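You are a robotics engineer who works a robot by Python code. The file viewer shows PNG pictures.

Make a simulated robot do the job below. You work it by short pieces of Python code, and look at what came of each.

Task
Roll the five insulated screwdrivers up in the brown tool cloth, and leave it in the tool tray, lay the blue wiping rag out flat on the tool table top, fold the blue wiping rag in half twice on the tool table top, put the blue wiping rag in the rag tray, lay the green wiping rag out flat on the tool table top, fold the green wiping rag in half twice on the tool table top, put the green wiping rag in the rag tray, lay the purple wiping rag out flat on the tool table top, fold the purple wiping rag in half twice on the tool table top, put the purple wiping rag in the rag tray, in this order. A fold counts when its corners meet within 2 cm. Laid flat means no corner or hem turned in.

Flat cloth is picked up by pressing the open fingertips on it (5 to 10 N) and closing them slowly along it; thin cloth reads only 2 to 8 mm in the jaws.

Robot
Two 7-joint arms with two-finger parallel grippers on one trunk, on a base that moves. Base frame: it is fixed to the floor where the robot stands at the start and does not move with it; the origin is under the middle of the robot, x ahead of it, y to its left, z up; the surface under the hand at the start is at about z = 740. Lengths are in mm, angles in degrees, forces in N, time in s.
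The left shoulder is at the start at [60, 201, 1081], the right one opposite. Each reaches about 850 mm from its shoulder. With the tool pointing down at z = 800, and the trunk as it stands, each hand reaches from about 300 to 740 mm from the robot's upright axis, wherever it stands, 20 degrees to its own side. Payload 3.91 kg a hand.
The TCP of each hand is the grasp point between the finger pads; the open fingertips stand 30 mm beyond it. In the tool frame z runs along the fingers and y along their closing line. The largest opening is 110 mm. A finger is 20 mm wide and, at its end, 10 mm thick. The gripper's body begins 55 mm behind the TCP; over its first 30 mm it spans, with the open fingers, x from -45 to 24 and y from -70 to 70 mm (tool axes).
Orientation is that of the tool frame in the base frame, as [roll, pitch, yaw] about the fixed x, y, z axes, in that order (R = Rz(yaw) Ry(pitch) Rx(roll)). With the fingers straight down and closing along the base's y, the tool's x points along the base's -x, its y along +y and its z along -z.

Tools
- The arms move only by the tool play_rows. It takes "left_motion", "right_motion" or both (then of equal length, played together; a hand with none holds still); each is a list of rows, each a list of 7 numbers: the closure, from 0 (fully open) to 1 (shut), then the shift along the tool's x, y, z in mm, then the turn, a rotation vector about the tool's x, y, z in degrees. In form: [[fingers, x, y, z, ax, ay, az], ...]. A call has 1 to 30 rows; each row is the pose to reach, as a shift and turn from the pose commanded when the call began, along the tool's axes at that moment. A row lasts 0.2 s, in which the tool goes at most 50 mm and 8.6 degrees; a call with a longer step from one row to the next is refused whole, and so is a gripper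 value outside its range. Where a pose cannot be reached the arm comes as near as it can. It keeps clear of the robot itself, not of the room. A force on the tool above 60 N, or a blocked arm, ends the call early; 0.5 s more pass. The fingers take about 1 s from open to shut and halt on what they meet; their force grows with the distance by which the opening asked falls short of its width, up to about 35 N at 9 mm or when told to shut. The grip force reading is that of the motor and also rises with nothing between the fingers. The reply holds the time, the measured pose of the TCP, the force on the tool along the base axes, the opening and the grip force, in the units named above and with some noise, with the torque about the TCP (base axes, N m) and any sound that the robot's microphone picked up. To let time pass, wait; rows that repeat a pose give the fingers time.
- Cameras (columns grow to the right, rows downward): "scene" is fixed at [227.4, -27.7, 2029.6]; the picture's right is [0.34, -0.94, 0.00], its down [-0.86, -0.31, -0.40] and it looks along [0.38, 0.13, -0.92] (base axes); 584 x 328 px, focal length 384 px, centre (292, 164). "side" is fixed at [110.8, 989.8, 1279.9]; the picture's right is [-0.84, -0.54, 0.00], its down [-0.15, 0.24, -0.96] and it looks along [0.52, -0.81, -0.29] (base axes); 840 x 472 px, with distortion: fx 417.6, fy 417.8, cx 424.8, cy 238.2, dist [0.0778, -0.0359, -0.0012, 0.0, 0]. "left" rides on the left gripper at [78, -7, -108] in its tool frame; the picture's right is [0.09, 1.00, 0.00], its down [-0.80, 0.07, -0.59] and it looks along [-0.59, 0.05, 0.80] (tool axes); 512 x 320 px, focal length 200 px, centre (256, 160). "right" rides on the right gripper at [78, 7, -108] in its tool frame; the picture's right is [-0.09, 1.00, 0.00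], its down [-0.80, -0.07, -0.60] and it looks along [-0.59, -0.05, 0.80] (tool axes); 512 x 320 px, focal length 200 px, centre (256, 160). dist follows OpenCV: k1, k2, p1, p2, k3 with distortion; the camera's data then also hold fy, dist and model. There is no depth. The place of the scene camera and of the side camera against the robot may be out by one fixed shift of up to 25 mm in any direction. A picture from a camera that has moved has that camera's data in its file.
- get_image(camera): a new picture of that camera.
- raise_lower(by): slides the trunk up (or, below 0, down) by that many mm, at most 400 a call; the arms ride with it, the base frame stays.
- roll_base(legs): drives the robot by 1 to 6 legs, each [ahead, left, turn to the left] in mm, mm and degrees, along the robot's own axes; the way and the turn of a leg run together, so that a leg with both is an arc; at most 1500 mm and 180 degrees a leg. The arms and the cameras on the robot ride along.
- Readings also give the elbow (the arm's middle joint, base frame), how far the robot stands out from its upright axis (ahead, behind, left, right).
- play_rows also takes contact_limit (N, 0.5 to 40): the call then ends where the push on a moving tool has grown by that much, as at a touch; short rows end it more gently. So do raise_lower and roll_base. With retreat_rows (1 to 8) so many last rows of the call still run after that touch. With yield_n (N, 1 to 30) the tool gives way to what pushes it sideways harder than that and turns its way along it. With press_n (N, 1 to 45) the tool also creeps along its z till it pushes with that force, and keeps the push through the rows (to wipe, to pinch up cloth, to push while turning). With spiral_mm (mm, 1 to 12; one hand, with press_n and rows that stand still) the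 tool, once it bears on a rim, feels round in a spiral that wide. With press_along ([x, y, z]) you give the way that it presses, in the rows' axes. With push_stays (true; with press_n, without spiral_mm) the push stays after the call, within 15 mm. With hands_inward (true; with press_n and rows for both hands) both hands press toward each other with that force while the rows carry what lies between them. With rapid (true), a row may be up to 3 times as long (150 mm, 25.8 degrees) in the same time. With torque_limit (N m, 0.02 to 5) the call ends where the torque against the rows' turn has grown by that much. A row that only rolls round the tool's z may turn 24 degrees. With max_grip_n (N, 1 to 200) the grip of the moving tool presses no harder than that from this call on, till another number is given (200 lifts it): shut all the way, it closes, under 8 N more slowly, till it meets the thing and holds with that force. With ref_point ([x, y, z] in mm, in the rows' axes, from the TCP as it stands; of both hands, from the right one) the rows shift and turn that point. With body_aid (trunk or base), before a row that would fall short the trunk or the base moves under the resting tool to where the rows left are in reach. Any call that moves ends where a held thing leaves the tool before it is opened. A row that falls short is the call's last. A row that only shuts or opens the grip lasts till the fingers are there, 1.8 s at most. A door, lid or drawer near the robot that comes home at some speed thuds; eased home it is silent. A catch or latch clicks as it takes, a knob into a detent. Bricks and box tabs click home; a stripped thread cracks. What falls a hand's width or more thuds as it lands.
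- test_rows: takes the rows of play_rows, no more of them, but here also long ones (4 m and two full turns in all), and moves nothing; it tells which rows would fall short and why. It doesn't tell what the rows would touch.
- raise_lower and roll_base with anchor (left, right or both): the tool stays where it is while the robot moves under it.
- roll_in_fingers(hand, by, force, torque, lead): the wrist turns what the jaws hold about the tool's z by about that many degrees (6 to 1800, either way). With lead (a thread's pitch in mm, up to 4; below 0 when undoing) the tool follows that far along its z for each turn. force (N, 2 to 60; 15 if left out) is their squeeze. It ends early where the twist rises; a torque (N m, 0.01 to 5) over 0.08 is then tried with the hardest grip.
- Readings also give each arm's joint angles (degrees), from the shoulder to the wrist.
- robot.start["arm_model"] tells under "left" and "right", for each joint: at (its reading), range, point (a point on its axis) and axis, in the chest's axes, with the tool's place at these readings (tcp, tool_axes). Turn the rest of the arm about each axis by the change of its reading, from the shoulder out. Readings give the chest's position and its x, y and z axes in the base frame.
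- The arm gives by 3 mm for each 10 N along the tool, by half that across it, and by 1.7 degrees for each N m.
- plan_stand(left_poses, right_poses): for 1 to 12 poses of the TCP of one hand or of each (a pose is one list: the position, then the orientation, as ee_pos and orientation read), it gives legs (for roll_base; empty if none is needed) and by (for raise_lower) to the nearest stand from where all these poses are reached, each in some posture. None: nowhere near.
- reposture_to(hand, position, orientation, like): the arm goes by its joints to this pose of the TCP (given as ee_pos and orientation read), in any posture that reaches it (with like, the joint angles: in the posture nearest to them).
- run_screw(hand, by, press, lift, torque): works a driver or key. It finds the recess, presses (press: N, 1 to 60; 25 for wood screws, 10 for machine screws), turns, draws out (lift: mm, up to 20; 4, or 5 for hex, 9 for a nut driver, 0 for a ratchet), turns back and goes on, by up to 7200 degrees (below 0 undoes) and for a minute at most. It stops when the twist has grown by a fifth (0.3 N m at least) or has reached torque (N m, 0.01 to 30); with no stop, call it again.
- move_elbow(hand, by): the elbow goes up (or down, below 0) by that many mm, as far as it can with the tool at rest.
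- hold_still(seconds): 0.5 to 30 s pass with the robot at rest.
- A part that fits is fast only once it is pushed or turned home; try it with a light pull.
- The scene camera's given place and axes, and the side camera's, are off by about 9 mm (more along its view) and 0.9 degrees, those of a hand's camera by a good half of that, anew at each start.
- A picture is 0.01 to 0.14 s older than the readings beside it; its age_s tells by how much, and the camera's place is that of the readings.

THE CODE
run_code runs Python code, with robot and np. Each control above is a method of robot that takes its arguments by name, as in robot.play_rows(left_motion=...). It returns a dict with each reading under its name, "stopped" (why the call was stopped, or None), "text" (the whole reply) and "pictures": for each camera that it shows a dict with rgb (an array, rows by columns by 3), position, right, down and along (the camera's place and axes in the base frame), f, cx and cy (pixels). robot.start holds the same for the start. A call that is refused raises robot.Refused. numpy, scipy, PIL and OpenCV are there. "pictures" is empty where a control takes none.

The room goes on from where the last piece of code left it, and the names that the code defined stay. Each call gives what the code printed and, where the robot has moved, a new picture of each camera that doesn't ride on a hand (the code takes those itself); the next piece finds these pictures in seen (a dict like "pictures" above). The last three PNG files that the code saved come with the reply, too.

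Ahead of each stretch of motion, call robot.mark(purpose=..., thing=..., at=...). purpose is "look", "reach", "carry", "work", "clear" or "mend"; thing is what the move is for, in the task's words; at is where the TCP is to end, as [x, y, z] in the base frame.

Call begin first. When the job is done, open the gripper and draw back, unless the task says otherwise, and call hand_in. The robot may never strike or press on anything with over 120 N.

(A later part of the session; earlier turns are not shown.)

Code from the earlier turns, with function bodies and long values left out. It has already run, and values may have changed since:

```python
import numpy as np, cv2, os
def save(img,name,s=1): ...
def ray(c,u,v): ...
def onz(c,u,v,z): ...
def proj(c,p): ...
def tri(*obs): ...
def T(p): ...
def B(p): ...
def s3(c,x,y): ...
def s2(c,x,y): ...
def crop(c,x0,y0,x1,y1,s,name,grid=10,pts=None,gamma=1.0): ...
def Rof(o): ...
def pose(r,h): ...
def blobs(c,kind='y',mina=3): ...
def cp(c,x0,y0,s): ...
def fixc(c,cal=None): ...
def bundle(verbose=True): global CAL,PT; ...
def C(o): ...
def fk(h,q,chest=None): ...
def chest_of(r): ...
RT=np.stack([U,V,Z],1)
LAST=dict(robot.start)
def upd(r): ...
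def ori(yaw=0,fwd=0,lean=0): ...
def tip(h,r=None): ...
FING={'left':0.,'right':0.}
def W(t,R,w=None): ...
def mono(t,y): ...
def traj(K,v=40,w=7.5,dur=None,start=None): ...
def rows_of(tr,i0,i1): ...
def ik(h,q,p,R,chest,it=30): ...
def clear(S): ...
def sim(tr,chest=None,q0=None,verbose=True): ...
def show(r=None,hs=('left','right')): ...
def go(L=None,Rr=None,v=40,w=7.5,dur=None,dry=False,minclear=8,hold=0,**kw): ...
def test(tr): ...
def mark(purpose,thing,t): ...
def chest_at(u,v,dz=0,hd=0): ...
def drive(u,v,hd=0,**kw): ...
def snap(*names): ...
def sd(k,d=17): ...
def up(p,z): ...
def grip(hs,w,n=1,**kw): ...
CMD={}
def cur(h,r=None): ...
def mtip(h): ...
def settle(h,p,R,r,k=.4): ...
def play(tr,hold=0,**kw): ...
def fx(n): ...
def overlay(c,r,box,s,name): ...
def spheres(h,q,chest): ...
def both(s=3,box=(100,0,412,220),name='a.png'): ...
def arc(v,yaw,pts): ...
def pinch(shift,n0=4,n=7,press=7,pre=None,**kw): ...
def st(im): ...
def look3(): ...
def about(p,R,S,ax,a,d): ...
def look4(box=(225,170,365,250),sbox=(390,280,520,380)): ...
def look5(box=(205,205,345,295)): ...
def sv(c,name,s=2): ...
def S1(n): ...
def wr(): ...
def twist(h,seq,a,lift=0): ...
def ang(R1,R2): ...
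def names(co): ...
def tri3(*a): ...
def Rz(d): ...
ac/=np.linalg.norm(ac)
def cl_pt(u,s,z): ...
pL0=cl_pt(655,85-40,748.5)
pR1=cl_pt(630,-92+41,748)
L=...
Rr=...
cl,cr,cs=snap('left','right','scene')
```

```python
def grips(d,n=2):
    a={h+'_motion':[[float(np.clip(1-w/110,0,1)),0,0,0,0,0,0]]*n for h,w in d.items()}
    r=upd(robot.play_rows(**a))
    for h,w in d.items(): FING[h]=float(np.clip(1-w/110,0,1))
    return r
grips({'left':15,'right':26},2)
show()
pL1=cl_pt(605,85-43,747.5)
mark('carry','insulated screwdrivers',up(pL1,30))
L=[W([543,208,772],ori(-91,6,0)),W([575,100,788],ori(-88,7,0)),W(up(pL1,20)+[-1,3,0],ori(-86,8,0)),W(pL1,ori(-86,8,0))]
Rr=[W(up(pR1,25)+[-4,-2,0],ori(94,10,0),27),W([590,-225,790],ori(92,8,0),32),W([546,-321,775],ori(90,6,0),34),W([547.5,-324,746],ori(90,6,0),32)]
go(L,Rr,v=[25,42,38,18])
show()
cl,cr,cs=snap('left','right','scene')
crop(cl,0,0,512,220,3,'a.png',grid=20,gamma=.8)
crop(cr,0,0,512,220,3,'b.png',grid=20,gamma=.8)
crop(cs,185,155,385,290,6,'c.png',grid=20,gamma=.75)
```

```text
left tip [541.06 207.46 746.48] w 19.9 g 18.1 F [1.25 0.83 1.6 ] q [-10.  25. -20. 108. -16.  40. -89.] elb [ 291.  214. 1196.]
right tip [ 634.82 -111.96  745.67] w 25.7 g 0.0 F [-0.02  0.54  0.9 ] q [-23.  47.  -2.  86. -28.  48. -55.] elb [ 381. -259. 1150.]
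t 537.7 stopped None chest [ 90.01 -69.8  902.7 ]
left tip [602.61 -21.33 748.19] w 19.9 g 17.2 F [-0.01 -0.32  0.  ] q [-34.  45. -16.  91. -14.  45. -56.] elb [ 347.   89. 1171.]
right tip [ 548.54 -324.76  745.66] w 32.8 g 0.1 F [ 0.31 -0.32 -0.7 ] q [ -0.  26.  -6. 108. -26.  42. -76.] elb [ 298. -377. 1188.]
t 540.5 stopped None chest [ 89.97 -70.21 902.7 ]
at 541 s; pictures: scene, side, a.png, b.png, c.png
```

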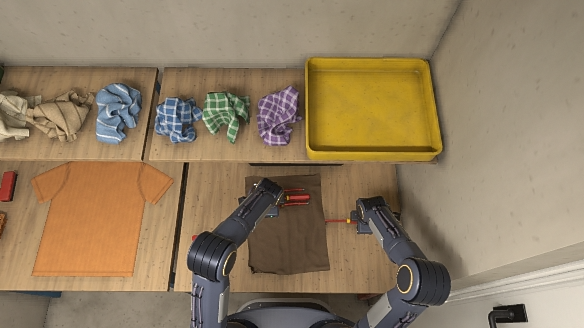

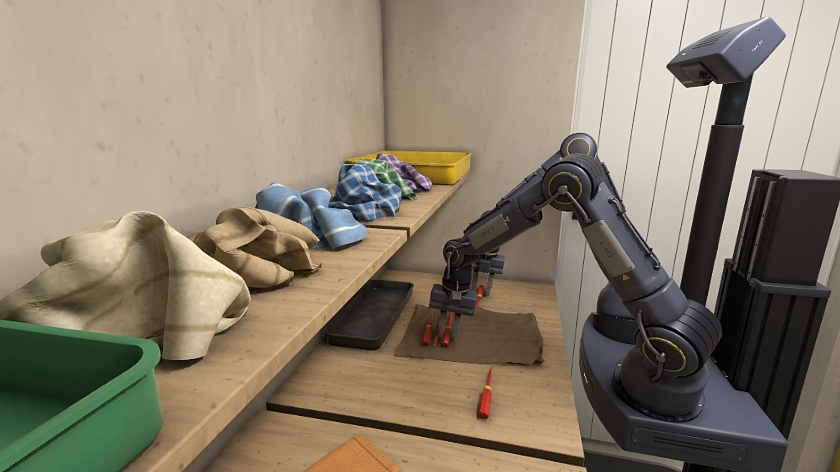

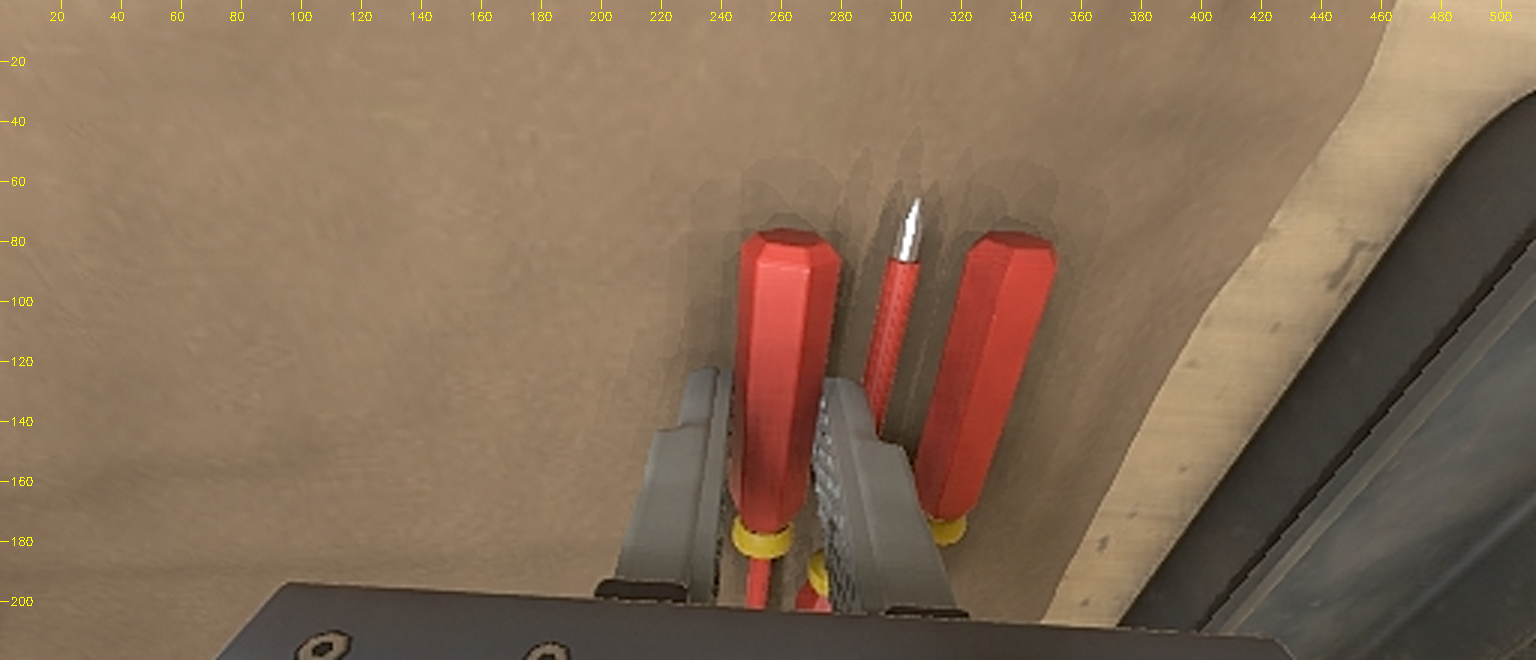

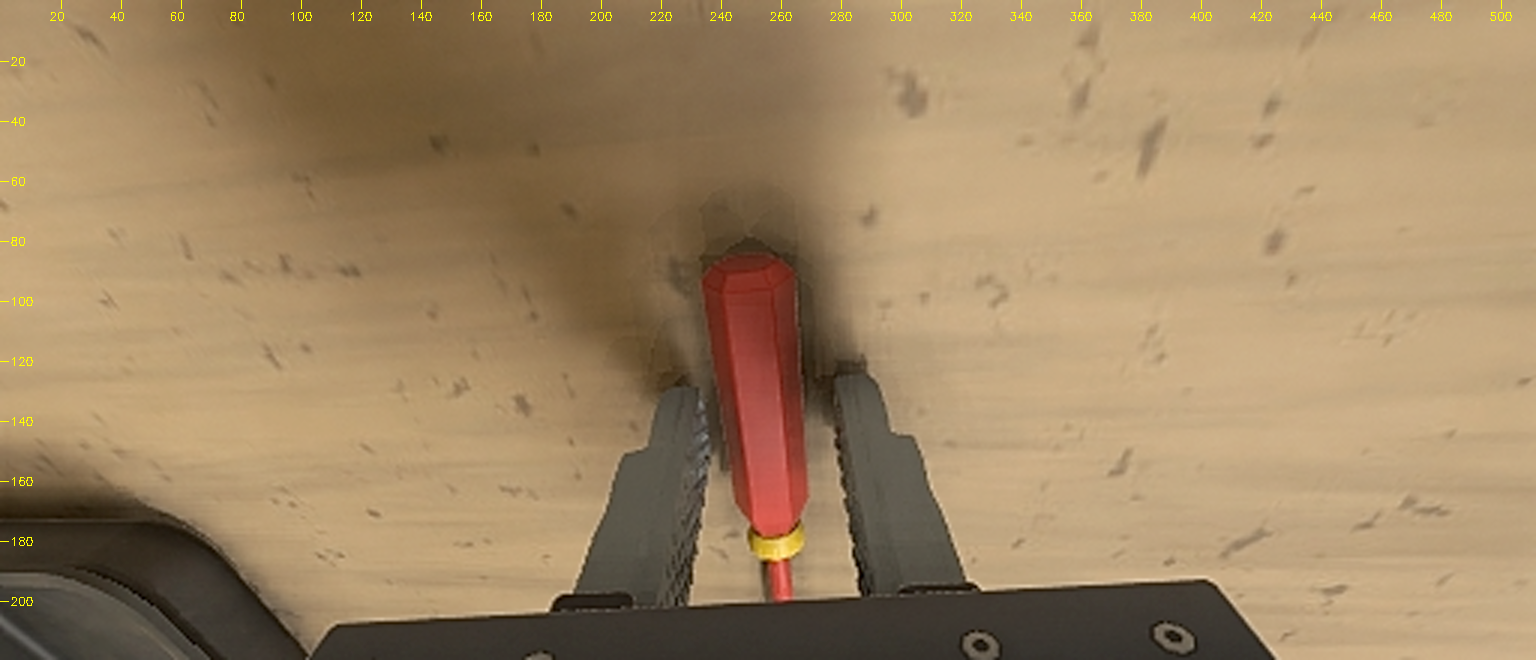

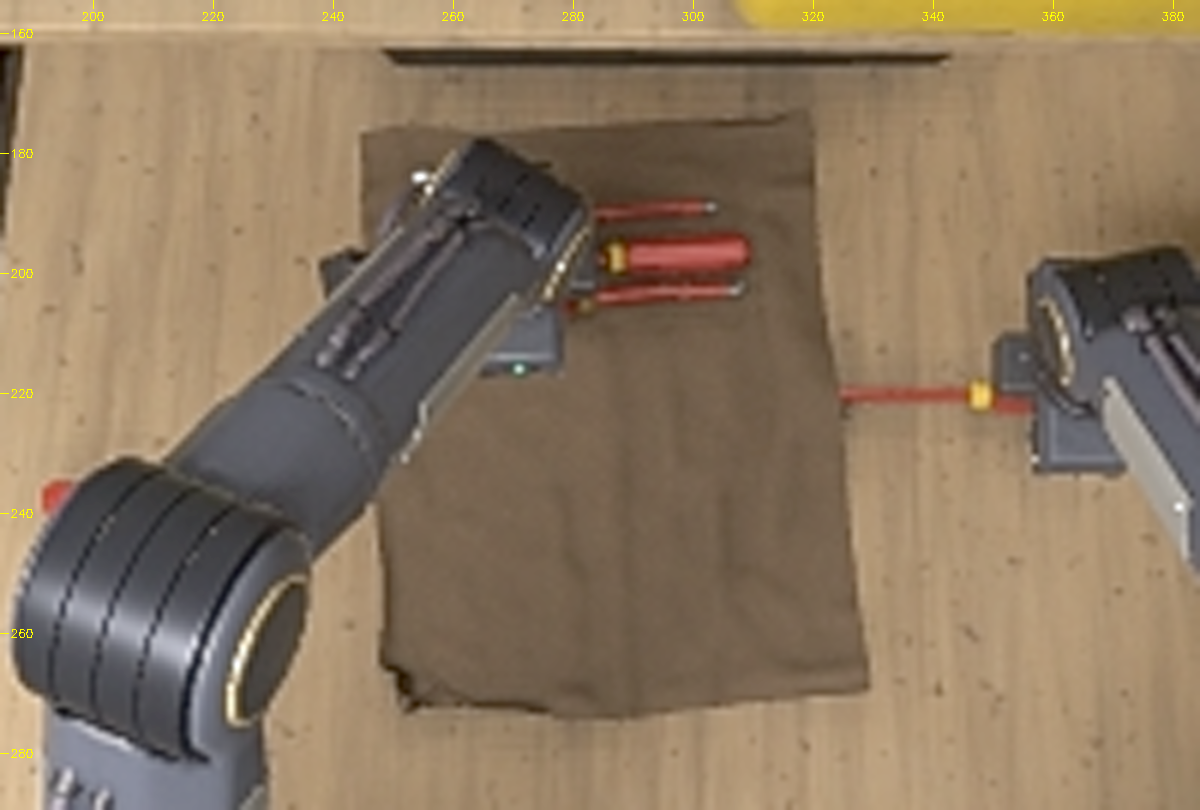

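```python
grips({'left':26,'right':14},2)
show()
pR2=cl_pt(580,-87+41,747)
mark('carry','insulated screwdrivers',up(pR2,30))
L=[W(up(pL1,25)+[-3,2,0],ori(-86,8,0),27),W([565,60,788],ori(-88,7,0),30),W([510,160,788],ori(-90,6,0),33),W([483,205,775],ori(-91,5,0),35),W([483.5,207,760],ori(-91,5,0),34),W([484,208,746],ori(-91,5,0),34)]
Rr=[W([547.5,-351,747.5],ori(90,6,0)),W([549,-349,772],ori(90,6,0)),W([556,-290,788],ori(91,7,0)),W([570,-190,788],ori(93,7,0)),W(up(pR2,20)+[-1,-3,0],ori(94,8,0)),W(pR2,ori(94,8,0))]
go(L,Rr,v=[20,35,42,42,35,15])
show()
cl,cr,cs=snap('left','right','scene')
crop(cl,0,0,512,220,3,'a.png',grid=20,gamma=.8)
crop(cr,0,0,512,220,3,'b.png',grid=20,gamma=.8)
crop(cs,185,155,385,290,6,'c.png',grid=20,gamma=.75)
```

```text
left tip [602.38 -21.36 747.69] w 25.7 g 0.0 F [ 0.32 -0.01  1.  ] q [-34.  45. -16.  91. -14.  45. -56.] elb [ 352.   88. 1168.]
right tip [ 548.92 -324.84  746.16] w 19.7 g 20.6 F [ 0.69 -0.14  2.2 ] q [ -0.  26.  -5. 108. -26.  42. -76.] elb [ 298. -377. 1188.]
t 541.5 stopped None chest [ 89.97 -70.21 902.7 ]
left tip [484.88 207.47 746.01] w 33.9 g 0.0 F [ 0.94 -0.34  0.5 ] q [-13.  19. -24. 118. -19.  37. -87.] elb [ 255.  219. 1213.]
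right tip [ 584.43 -109.68  747.39] w 19.7 g 20.9 F [ 0.32  0.31 -0.7 ] q [-25.  42.  -1.  96. -29.  47. -51.] elb [ 355. -268. 1169.]
t 544.7 stopped None chest [ 89.92 -69.77 902.1 ]
at 545 s; pictures: scene, side, a.png, b.png, c.png
```

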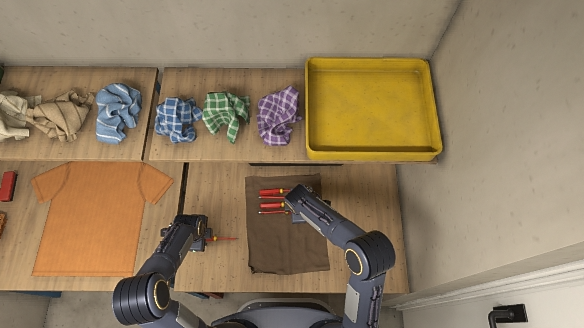

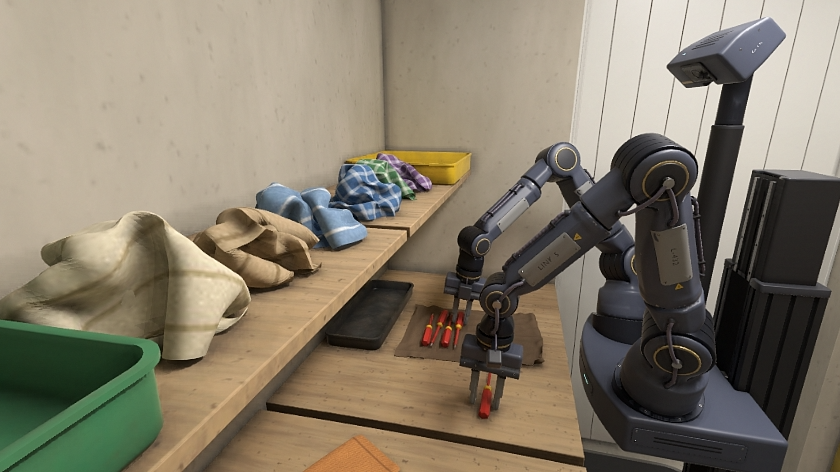

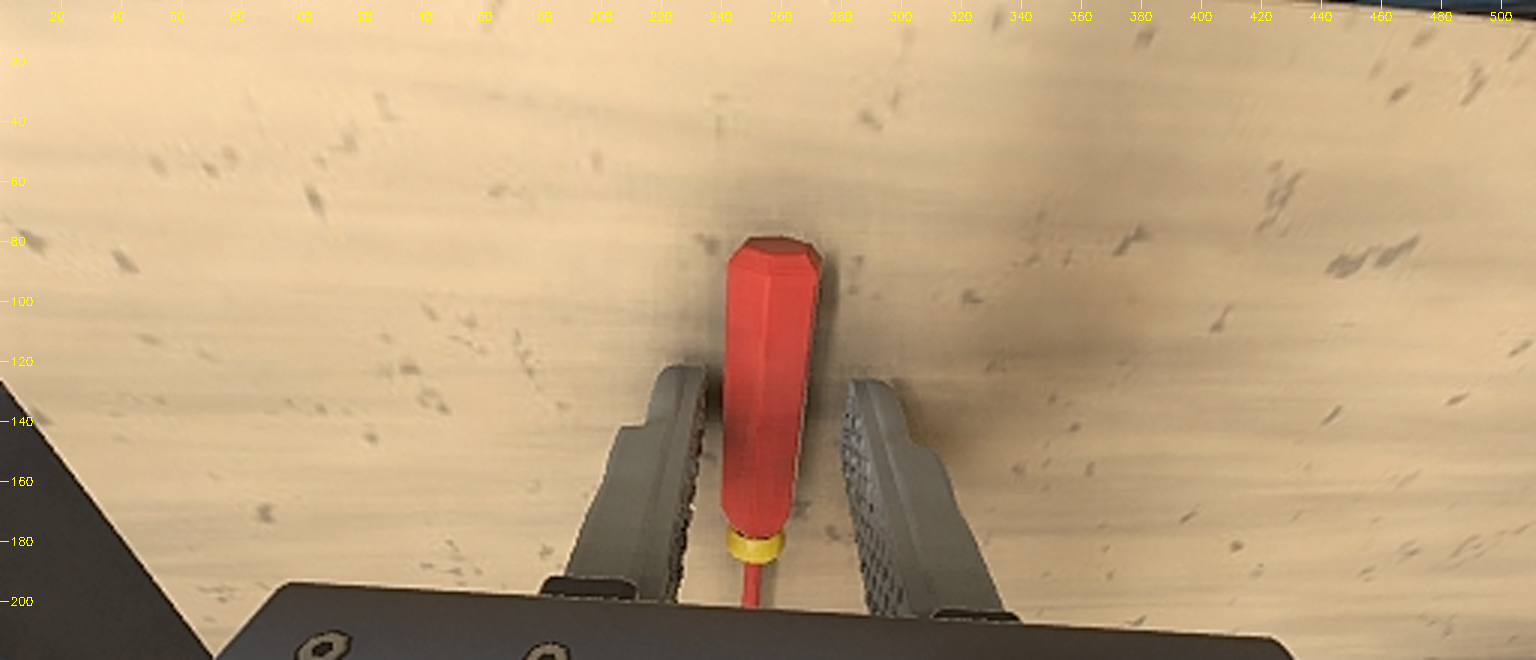

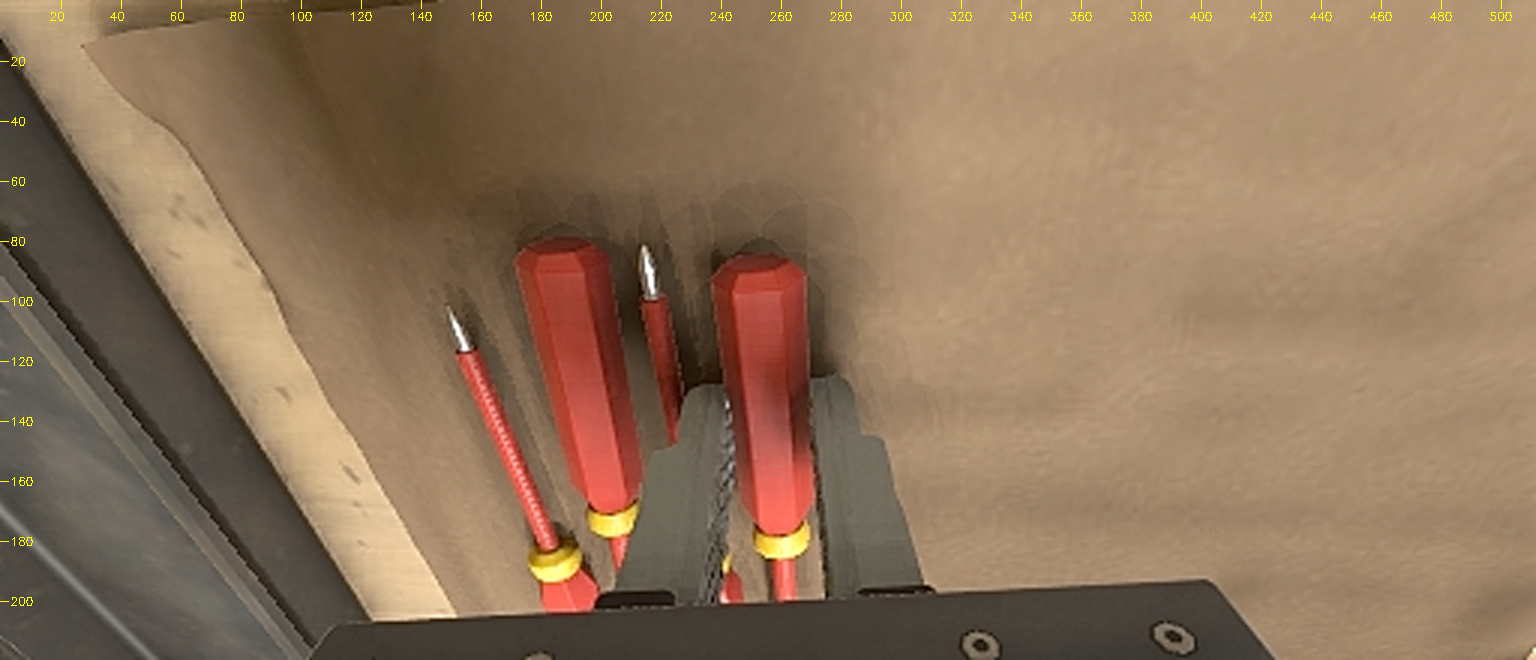

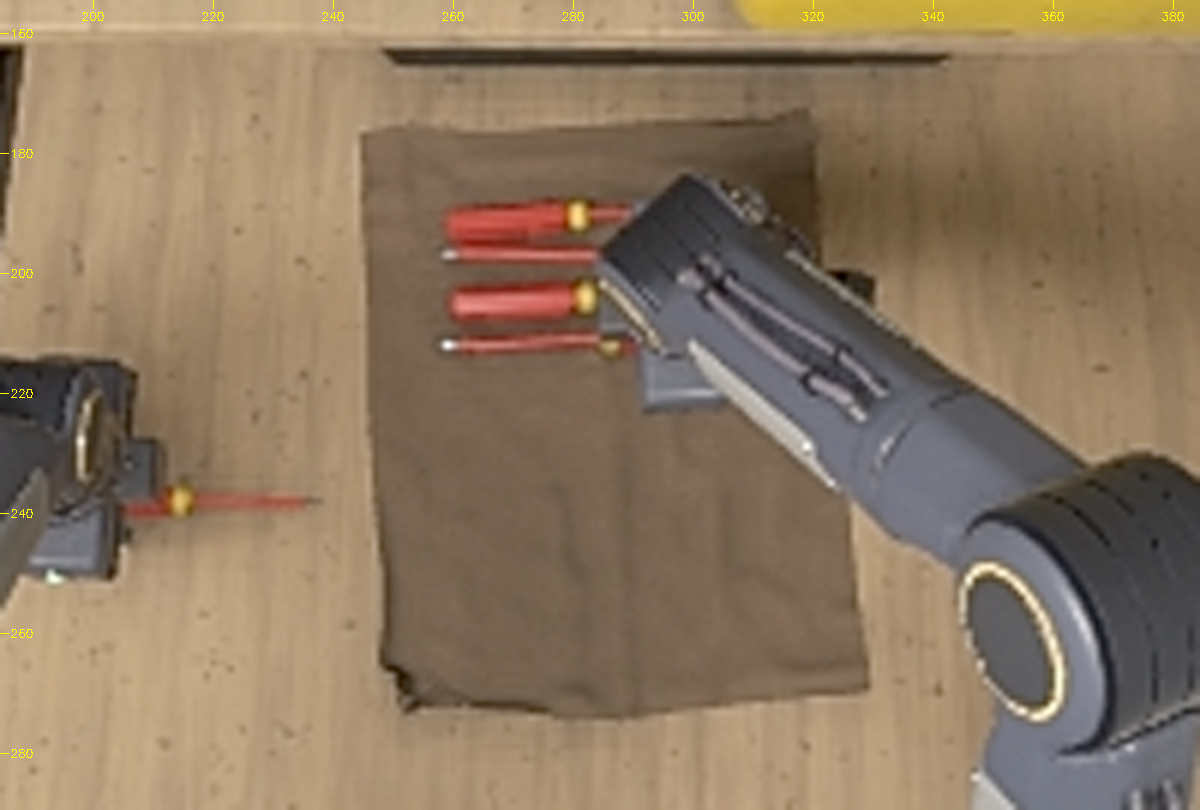

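```python
grips({'left':12.5,'right':26},2)
show()
pL2=cl_pt(556,83-41,747.3)
mark('carry','insulated screwdrivers',up(pL2,30))
L=[W([486,207,772],ori(-91,5,0)),W([520,100,788],ori(-88,6,0)),W(up(pL2,20)+[-1,3,0],ori(-86,7,0)),W(pL2,ori(-86,7,0))]
Rr=[W(up(pR2,25)+[-3,-2,0],ori(94,8,0),27),W([625,-135,785],ori(94,11,2),29),W([675,-146,785],ori(94,15,5),29),W([690,-146,780],ori(94,16,5),29)]
go(L,Rr,v=[25,42,38,18],dry=True)
go(L,Rr,v=[25,42,38,18])
show()
cl,cr,cs=snap('left','right','scene')
crop(cl,0,0,512,220,3,'a.png',grid=20,gamma=.8)
crop(cr,0,0,512,220,3,'b.png',grid=20,gamma=.8)
crop(cs,185,155,385,290,6,'c.png',grid=20,gamma=.75)
```

```text
left tip [485.28 207.84 746.11] w 19.6 g 27.7 F [ 0.25 -0.19  0.6 ] q [-13.  19. -24. 118. -19.  38. -87.] elb [ 252.  221. 1212.]
right tip [ 584.83 -110.72  747.49] w 25.8 g 0.1 F [-0.12  0.26  0.6 ] q [-25.  42.  -1.  96. -29.  47. -51.] elb [ 355. -268. 1169.]
t 545.6 stopped None chest [ 89.95 -69.67 902.1 ]
 sim left rows 10 clear (80, 'wrist-shelf', 7) ikerr 0.2 q [-37.  41. -16. 101. -15.  43. -51.] elbow [ 324.   95. 1187.]
 sim right rows 10 clear (28, 'fore-shelf', 10) ikerr 0.3 q [-15.  45.   1.  80. -27.  46. -65.] elbow [ 380. -296. 1148.]
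 arms (57, 'body/body', 10)
left tip [553.1  -24.42 747.43] w 19.6 g 27.6 F [-0.7  -0.18  0.2 ] q [-37.  41. -16. 101. -16.  42. -51.] elb [ 321.   98. 1186.]
right tip [ 689.71 -146.57  779.25] w 28.5 g 0.1 F [0.01 0.32 0.2 ] q [-14.  44.   2.  81. -27.  46. -64.] elb [ 377. -295. 1147.]
t 548.1 stopped None chest [ 90.04 -70.02 902.7 ]
at 548 s; pictures: scene, side, a.png, b.png, c.png
```

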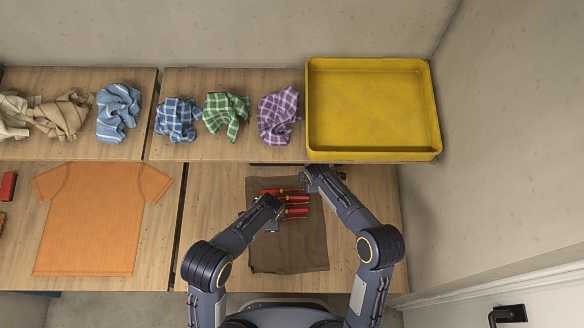

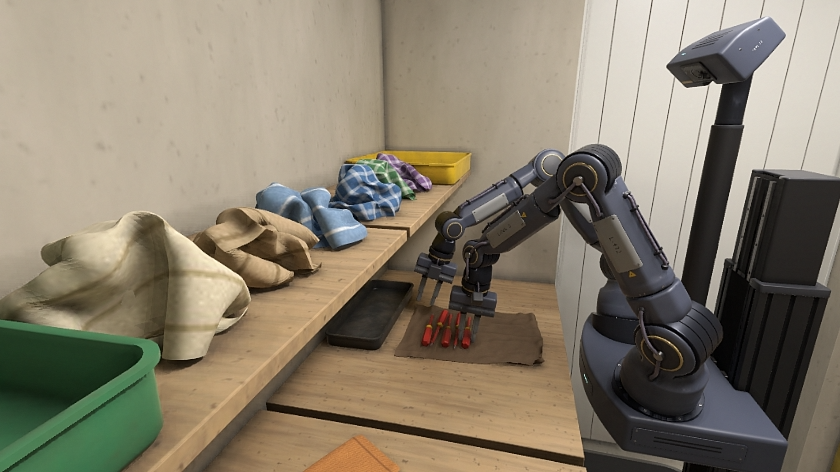

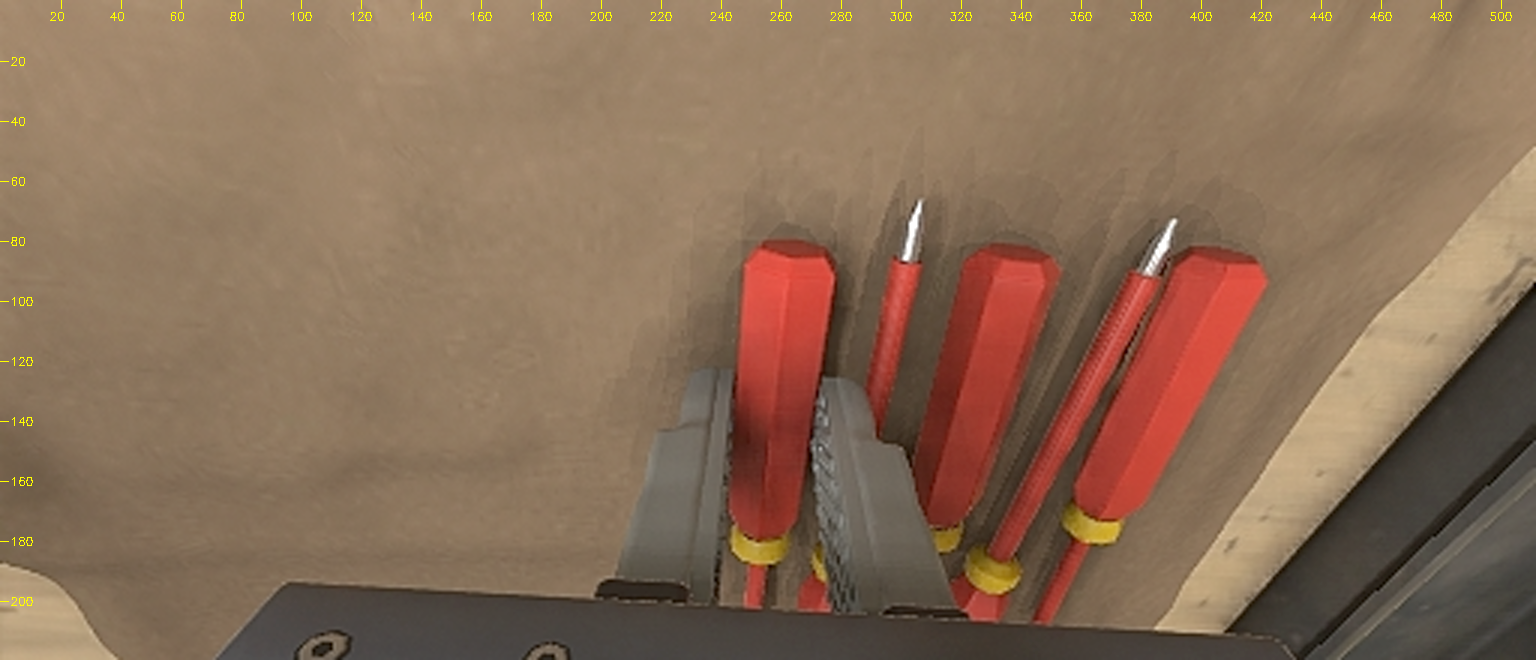

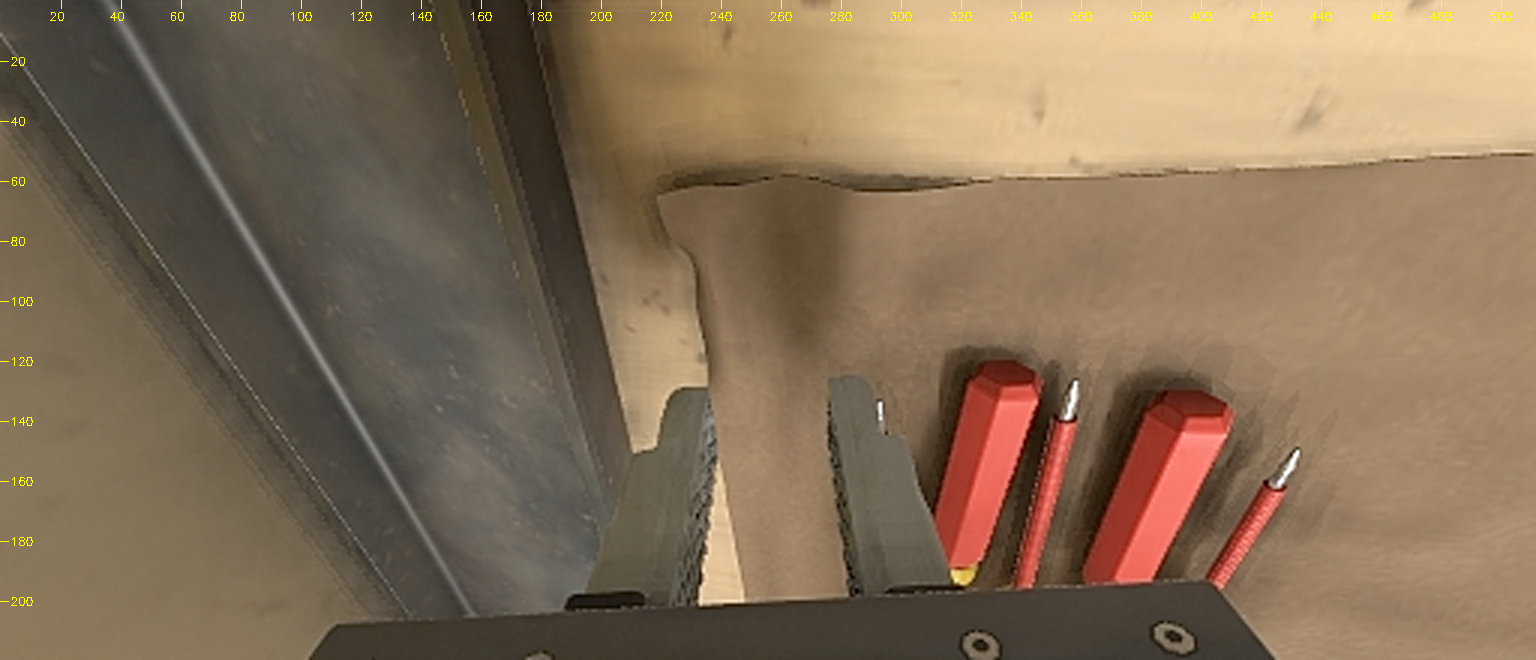

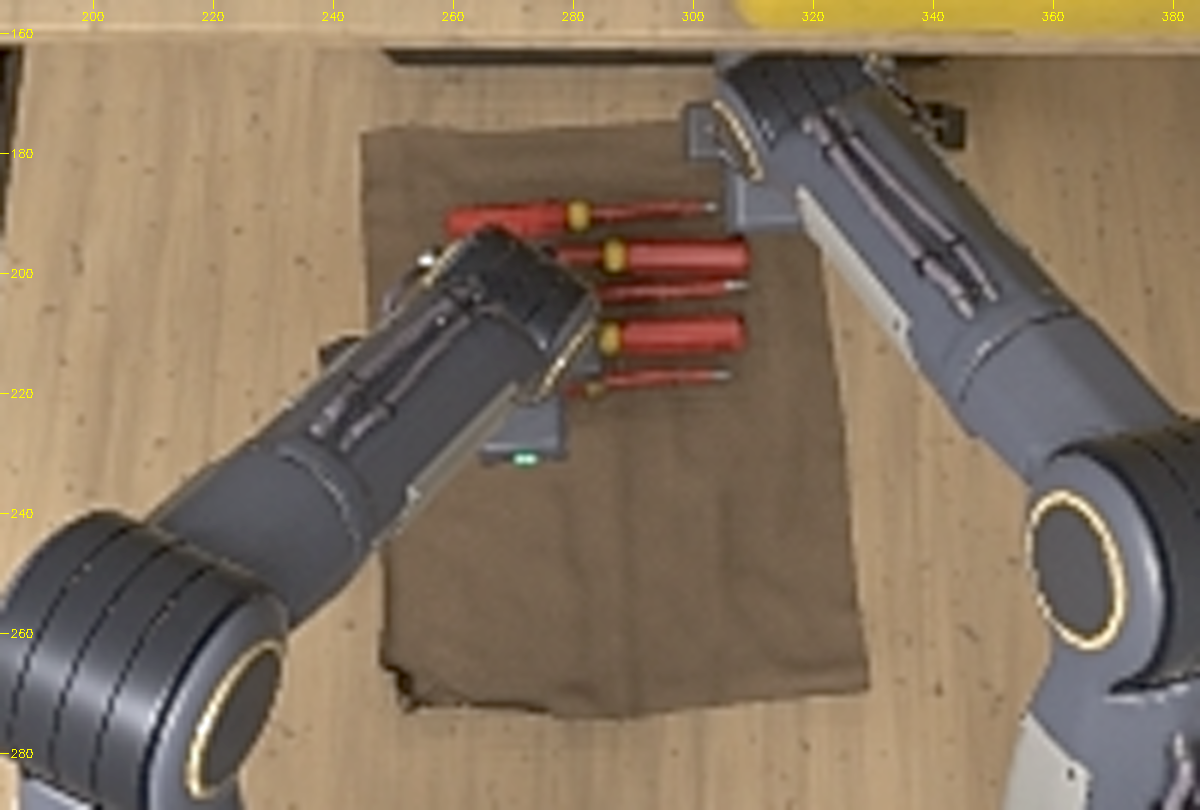

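```python
def P(c,x,y,z=742): return T(onz(c,x,y,z)).round(1)
for xy in [(219,65),(230,90),(235,125),(240,155),(248,198)]: print('R',P(cr,*xy))
for xy in [(511,49),(459,104),(420,155),(385,208)]: print('L',P(cl,*xy))
for nm,c,pts in [('L butts',cl,[(263,82),(337,83),(407,84)]),('L tips',cl,[(306,66),(391,73)]),('R butts',cr,[(336,125),(398,135)]),('R tips',cr,[(293,133),(358,126),(432,149)])]:
    print(nm,[P(c,*p,751) for p in pts])
for f in (0,3,6):
    print(f)
    go([W(up(pL2,25)+[-3,2,0],ori(-86,7,0),27),W([660,15,785],ori(-87,5,-3),29),W([690,25,770],ori(-87,f,-4),29),W([691,25,744],ori(-87,f,-4),29)],
       [None,None,W([697,-135,770],ori(94,f,4),29),W([698,-133,744],ori(94,f,4),29)],dry=True)
```

```text
R [ 731.3 -188.7  742. ]
R [ 723.8 -168.6  742. ]
R [ 722.2 -133.4  742. ]
R [719.6 -95.1 742. ]
R [713.4 -20.5 742. ]
L [719.9  56.6 742. ]
L [712.6  16.6 742. ]
L [713.2 -33.3 742. ]
L [ 721.7 -109.2  742. ]
L butts [array([551. ,  16.6, 751. ]), array([598.5,  21.7, 751. ]), array([648. ,  27.1, 751. ])]
L tips [array([575.1,  28.8, 751. ]), array([632.3,  32.1, 751. ])]
R butts [array([ 631.2, -152.5,  751. ]), array([ 585.9, -150.6,  751. ])]
R tips [array([ 664.1, -139.4,  751. ]), array([ 615.2, -154. ,  751. ]), array([ 559.4, -142.4,  751. ])]
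0
 sim left rows 9 clear (8, 'fore-shelf', 6) ikerr 0.2 q [-17.  56. -10.  63.  -8.  65. -73.] elbow [ 417.  119. 1106.]
 sim right rows 9 clear (12, 'fore-shelf', 7) ikerr 0.0 q [-12.  59.   4.  59. -21.  68. -70.] elbow [ 433. -273. 1087.]
 arms (57, 'body/body', 0)
3
 sim left rows 8 clear (11, 'fore-shelf', 5) ikerr 0.3 q [-18.  54. -11.  66.  -9.  60. -72.] elbow [ 410.  121. 1115.]
 sim right rows 8 clear (16, 'fore-shelf', 6) ikerr 0.1 q [-12.  57.   4.  63. -22.  63. -69.] elbow [ 427. -276. 1097.]
 arms (57, 'body/body', 0)
6
 sim left rows 7 clear (11, 'fore-shelf', 5) ikerr 0.0 q [-19.  53. -11.  70.  -9.  55. -71.] elbow [ 403.  122. 1123.]
 sim right rows 7 clear (19, 'fore-shelf', 6) ikerr 0.0 q [-13.  55.   3.  67. -23.  59. -68.] elbow [ 420. -278. 1106.]
 arms (57, 'body/body', 0)
at 548 s; pictures: none, as the robot has not moved
```

```python
def chk(L,Rr,dz=-180,u=90,v=-70,hd=0,q0=None):
    ch=chest_at(u-3,v,dz,hd);q={h:np.array((q0 or {}).get(h,LAST[h+'_joint angles']),float) for h in('left','right')}
    for i in range(len(L or Rr)):
        s=''
        for h,K in(('left',L),('right',Rr)):
            if not K or K[i] is None: continue
            for it in range(4): q[h],e=ik(h,q[h],B(K[i][0]),RT@K[i][1],ch)
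            s+=f' {h[0]} {(K[i][0]+30*K[i][1][:,2]).round()} e{e:.0f} {clear(spheres(h,q[h],ch))} {q[h].round().astype(int)}'
        print(s)
    return q
seqL=[(691,25,744,0),(690,25,775,2),(545,15,770,4),(392,5,744,0),(500,10,850,5),(660,20,760,8),(585,55,744,0),(650,40,850,15),(815,10,800,28),(820,10,752,28)]
for dz in(-180,-230,-270):
    print(dz)
    chk([W([u,v,z],ori(-87,f,-4)) for u,v,z,f in seqL],[W([u+7,v-(160 if v<30 and u<700 else 235),z],ori(94,f,4)) for u,v,z,f in seqL],dz)
```

```text
-180
 l [691.  25. 744.] e0 (29, 'fore-shelf') [-16  56 -10  63  -9  65 -72] r [ 698. -135.  744.] e0 (31, 'fore-shelf') [-12  59   5  59 -21  68 -71]
 l [690.  25. 775.] e0 (9, 'fore-shelf') [-18  52 -10  64  -9  65 -72] r [ 697. -135.  775.] e0 (12, 'fore-shelf') [-13  55   5  60 -21  69 -70]
 l [545.  15. 770.] e0 (77, 'wrist-shelf') [-28  33 -13 103 -13  46 -61] r [ 552. -145.  770.] e0 (73, 'wrist-shelf') [-17  34   3 101 -24  49 -58]
 l [392.   5. 744.] e0 (84, 'body-table') [-40  23 -14 130 -15  36 -47] r [ 399. -155.  744.] e0 (84, 'upper-wallR') [-23  23   3 129 -25  38 -47]
 l [500.  10. 850.] e0 (83, 'wrist-shelf') [-37  20 -13 106 -14  57 -56] r [ 507. -150.  850.] e0 (76, 'wrist-shelf') [-21  21   5 105 -22  59 -57]
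 l [660.  20. 760.] e0 (35, 'fore-shelf') [-22  46 -13  81 -10  50 -69] r [ 667. -140.  760.] e0 (34, 'fore-shelf') [-14  48   3  78 -24  54 -65]
 l [585.  55. 744.] e0 (64, 'fore-shelf') [-20  40 -13  93  -9  51 -71] r [ 592. -180.  744.] e0 (60, 'fore-shelf') [-10  41   3  91 -22  54 -67]
 l [650.  40. 850.] e0 (-17, 'wrist-shelf') [-26  34 -15  85 -13  52 -68] r [ 657. -195.  850.] e0 (-21, 'wrist-shelf') [-12  33   3  84 -25  55 -69]
 l [815.  10. 800.] e0 (11, 'fore-shelf') [-20  58 -14  56 -13  44 -71] r [ 822. -225.  800.] e0 (13, 'fore-shelf') [ -5  54   3  56 -28  45 -78]
 l [820.  10. 752.] e0 (32, 'body-btray') [-18  62 -14  56 -13  39 -71] r [ 827. -225.  752.] e0 (29, 'body-btray') [ -4  58   2  57 -28  40 -78]
-230
 l [691.  25. 744.] e0 (43, 'fore-shelf') [-18  53 -10  60  -8  71 -72] r [ 698. -135.  744.] e0 (48, 'fore-shelf') [-14  56   5  55 -20  75 -71]
 l [690.  25. 775.] e0 (23, 'fore-shelf') [-20  50 -10  60  -9  73 -72] r [ 697. -135.  775.] e0 (26, 'fore-shelf') [-15  53   5  56 -21  76 -70]
 l [545.  15. 770.] e0 (77, 'wrist-shelf') [-30  28 -12  99 -13  55 -61] r [ 552. -145.  770.] e0 (73, 'wrist-shelf') [-18  30   5  97 -22  58 -59]
 l [392.   5. 744.] e0 (84, 'body-table') [-41  16 -11 126 -15  48 -46] r [ 399. -155.  744.] e0 (79, 'upper-wallR') [-23  15   7 126 -21  49 -49]
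 l [500.  10. 850.] e0 (83, 'wrist-shelf') [-38  17 -12 100 -14  66 -55] r [ 507. -150.  850.] e0 (76, 'wrist-shelf') [-22  18   7  99 -20  68 -58]
 l [660.  20. 760.] e0 (45, 'fore-shelf') [-24  42 -13  77 -10  57 -69] r [ 667. -140.  760.] e0 (44, 'fore-shelf') [-16  44   4  74 -23  61 -66]
 l [585.  55. 744.] e0 (71, 'fore-shelf') [-22  35 -14  91  -9  58 -71] r [ 592. -180.  744.] e0 (68, 'fore-shelf') [-11  37   4  88 -21  61 -68]
 l [650.  40. 850.] e0 (-17, 'wrist-shelf') [-28  31 -14  80 -13  61 -68] r [ 657. -195.  850.] e0 (-21, 'wrist-shelf') [-14  31   5  78 -24  63 -70]
 l [815.  10. 800.] e0 (25, 'fore-shelf') [-21  55 -13  51 -12  51 -72] r [ 822. -225.  800.] e0 (27, 'fore-shelf') [ -7  52   4  52 -27  52 -80]
 l [820.  10. 752.] e0 (32, 'body-btray') [-19  59 -14  54 -13  45 -71] r [ 827. -225.  752.] e0 (29, 'body-btray') [ -5  55   3  54 -27  47 -79]
-270
 l [691.  25. 744.] e0 (54, 'fore-shelf') [-19  51 -10  56  -8  77 -72] r [ 698. -135.  744.] e0 (57, 'body-btray') [-15  54   5  51 -20  80 -71]
 l [690.  25. 775.] e0 (33, 'fore-shelf') [-21  48 -11  56  -8  79 -72] r [ 697. -135.  775.] e0 (38, 'fore-shelf') [-16  52   5  51 -20  82 -71]
 l [545.  15. 770.] e0 (77, 'wrist-shelf') [-32  26 -12  96 -13  62 -61] r [ 552. -145.  770.] e0 (73, 'wrist-shelf') [-19  27   6  94 -21  64 -60]
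 l [392.   5. 744.] e0 (84, 'body-table') [-42  11 -10 122 -14  57 -46] r [ 399. -155.  744.] e0 (84, 'body-table') [-24  11   9 122 -18  58 -51]
 l [500.  10. 850.] e0 (82, 'wrist-shelf') [-39  15 -11  95 -14  74 -55] r [ 507. -150.  850.] e0 (76, 'wrist-shelf') [-23  16   8  93 -19  75 -58]
 l [660.  20. 760.] e0 (51, 'fore-shelf') [-25  40 -13  74 -10  64 -69] r [ 667. -140.  760.] e0 (52, 'fore-shelf') [-17  42   5  71 -23  67 -67]
 l [585.  55. 744.] e0 (76, 'wrist-shelf') [-24  32 -14  87  -9  65 -71] r [ 592. -180.  744.] e0 (74, 'fore-shelf') [-13  34   5  85 -20  67 -68]
 l [650.  40. 850.] e0 (-17, 'wrist-shelf') [-29  30 -14  74 -13  67 -69] r [ 657. -195.  850.] e0 (-21, 'wrist-shelf') [-15  30   5  73 -24  70 -71]
 l [815.  10. 800.] e0 (38, 'fore-shelf') [-22  54 -13  46 -12  57 -72] r [ 822. -225.  800.] e0 (40, 'fore-shelf') [ -8  51   5  47 -26  59 -81]
 l [820.  10. 752.] e0 (32, 'body-btray') [-20  57 -13  50 -12  51 -72] r [ 827. -225.  752.] e0 (29, 'body-btray') [ -6  53   4  51 -27  52 -80]
at 548 s; pictures: none, as the robot has not moved
```

```python
mark('clear','insulated screwdrivers',[570,-15,812])
grip('left',26,1)
go([W(up(pL2,22)+[-2,2,0],ori(-86,7,0),27),W([585,-8,783],ori(-87,5,-1),29)],v=30)
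mark('reach','brown tool cloth',[693,25,775])
r=upd(robot.raise_lower(by=-90,anchor='both'));print(r['stopped'])
for h in('left','right'): CMD[h]=cur(h,LAST)
show()
L=[W([665,20,780],ori(-88,1,-4),29),W([691,26,762],ori(-89,0,-4),29)]
Rr=[W([698,-138,773],ori(93,5,4),29),W([701,-134,762],ori(93,0,4),29)]
go(L,Rr,dry=True);go(L,Rr)
show()
cl,cr,cs=snap('left','right','scene')
crop(cl,0,0,512,220,3,'a.png',grid=20,gamma=.8)
crop(cr,0,0,512,220,3,'b.png',grid=20,gamma=.8)
crop(cs,185,155,385,290,6,'c.png',grid=20,gamma=.75)
```

```text
None
left tip [585.03  -5.9  783.72] w 28.6 g 0.0 F [ 0.89  0.11 -0.4 ] q [-35.  33. -14.  85. -13.  66. -60.] elb [ 301.  129. 1117.]
right tip [ 689.08 -145.43  780.07] w 28.5 g 0.1 F [-0.05  0.44  0.1 ] q [-17.  39.   3.  74. -24.  59. -67.] elb [ 351. -299. 1082.]
t 552.6 stopped None chest [ 88.8  -70.22 815.3 ]
 sim left rows 4 clear (30, 'fore-shelf', 2) ikerr 0.1 q [-21.  51. -12.  53.  -6.  80. -75.] elbow [ 393.  119. 1046.]
 sim right rows 4 clear (35, 'fore-shelf', 2) ikerr 0.0 q [-16.  54.   4.  48. -19.  83. -71.] elbow [ 413. -268. 1025.]
 arms (74, 'body/body', 0)
left tip [688.47  31.27 760.47] w 28.6 g 0.0 F [ 0.44 -0.26 -0.1 ] q [-20.  50. -11.  55.  -7.  79. -75.] elb [ 388.  121. 1050.]
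right tip [ 701.91 -134.03  761.87] w 28.5 g 0.1 F [ 0.19  0.25 -0.5 ] q [-16.  54.   4.  49. -19.  83. -71.] elb [ 414. -268. 1026.]
t 553.9 stopped None chest [ 89.02 -70.19 815.3 ]
at 554 s; pictures: scene, side, a.png, b.png, c.png
```

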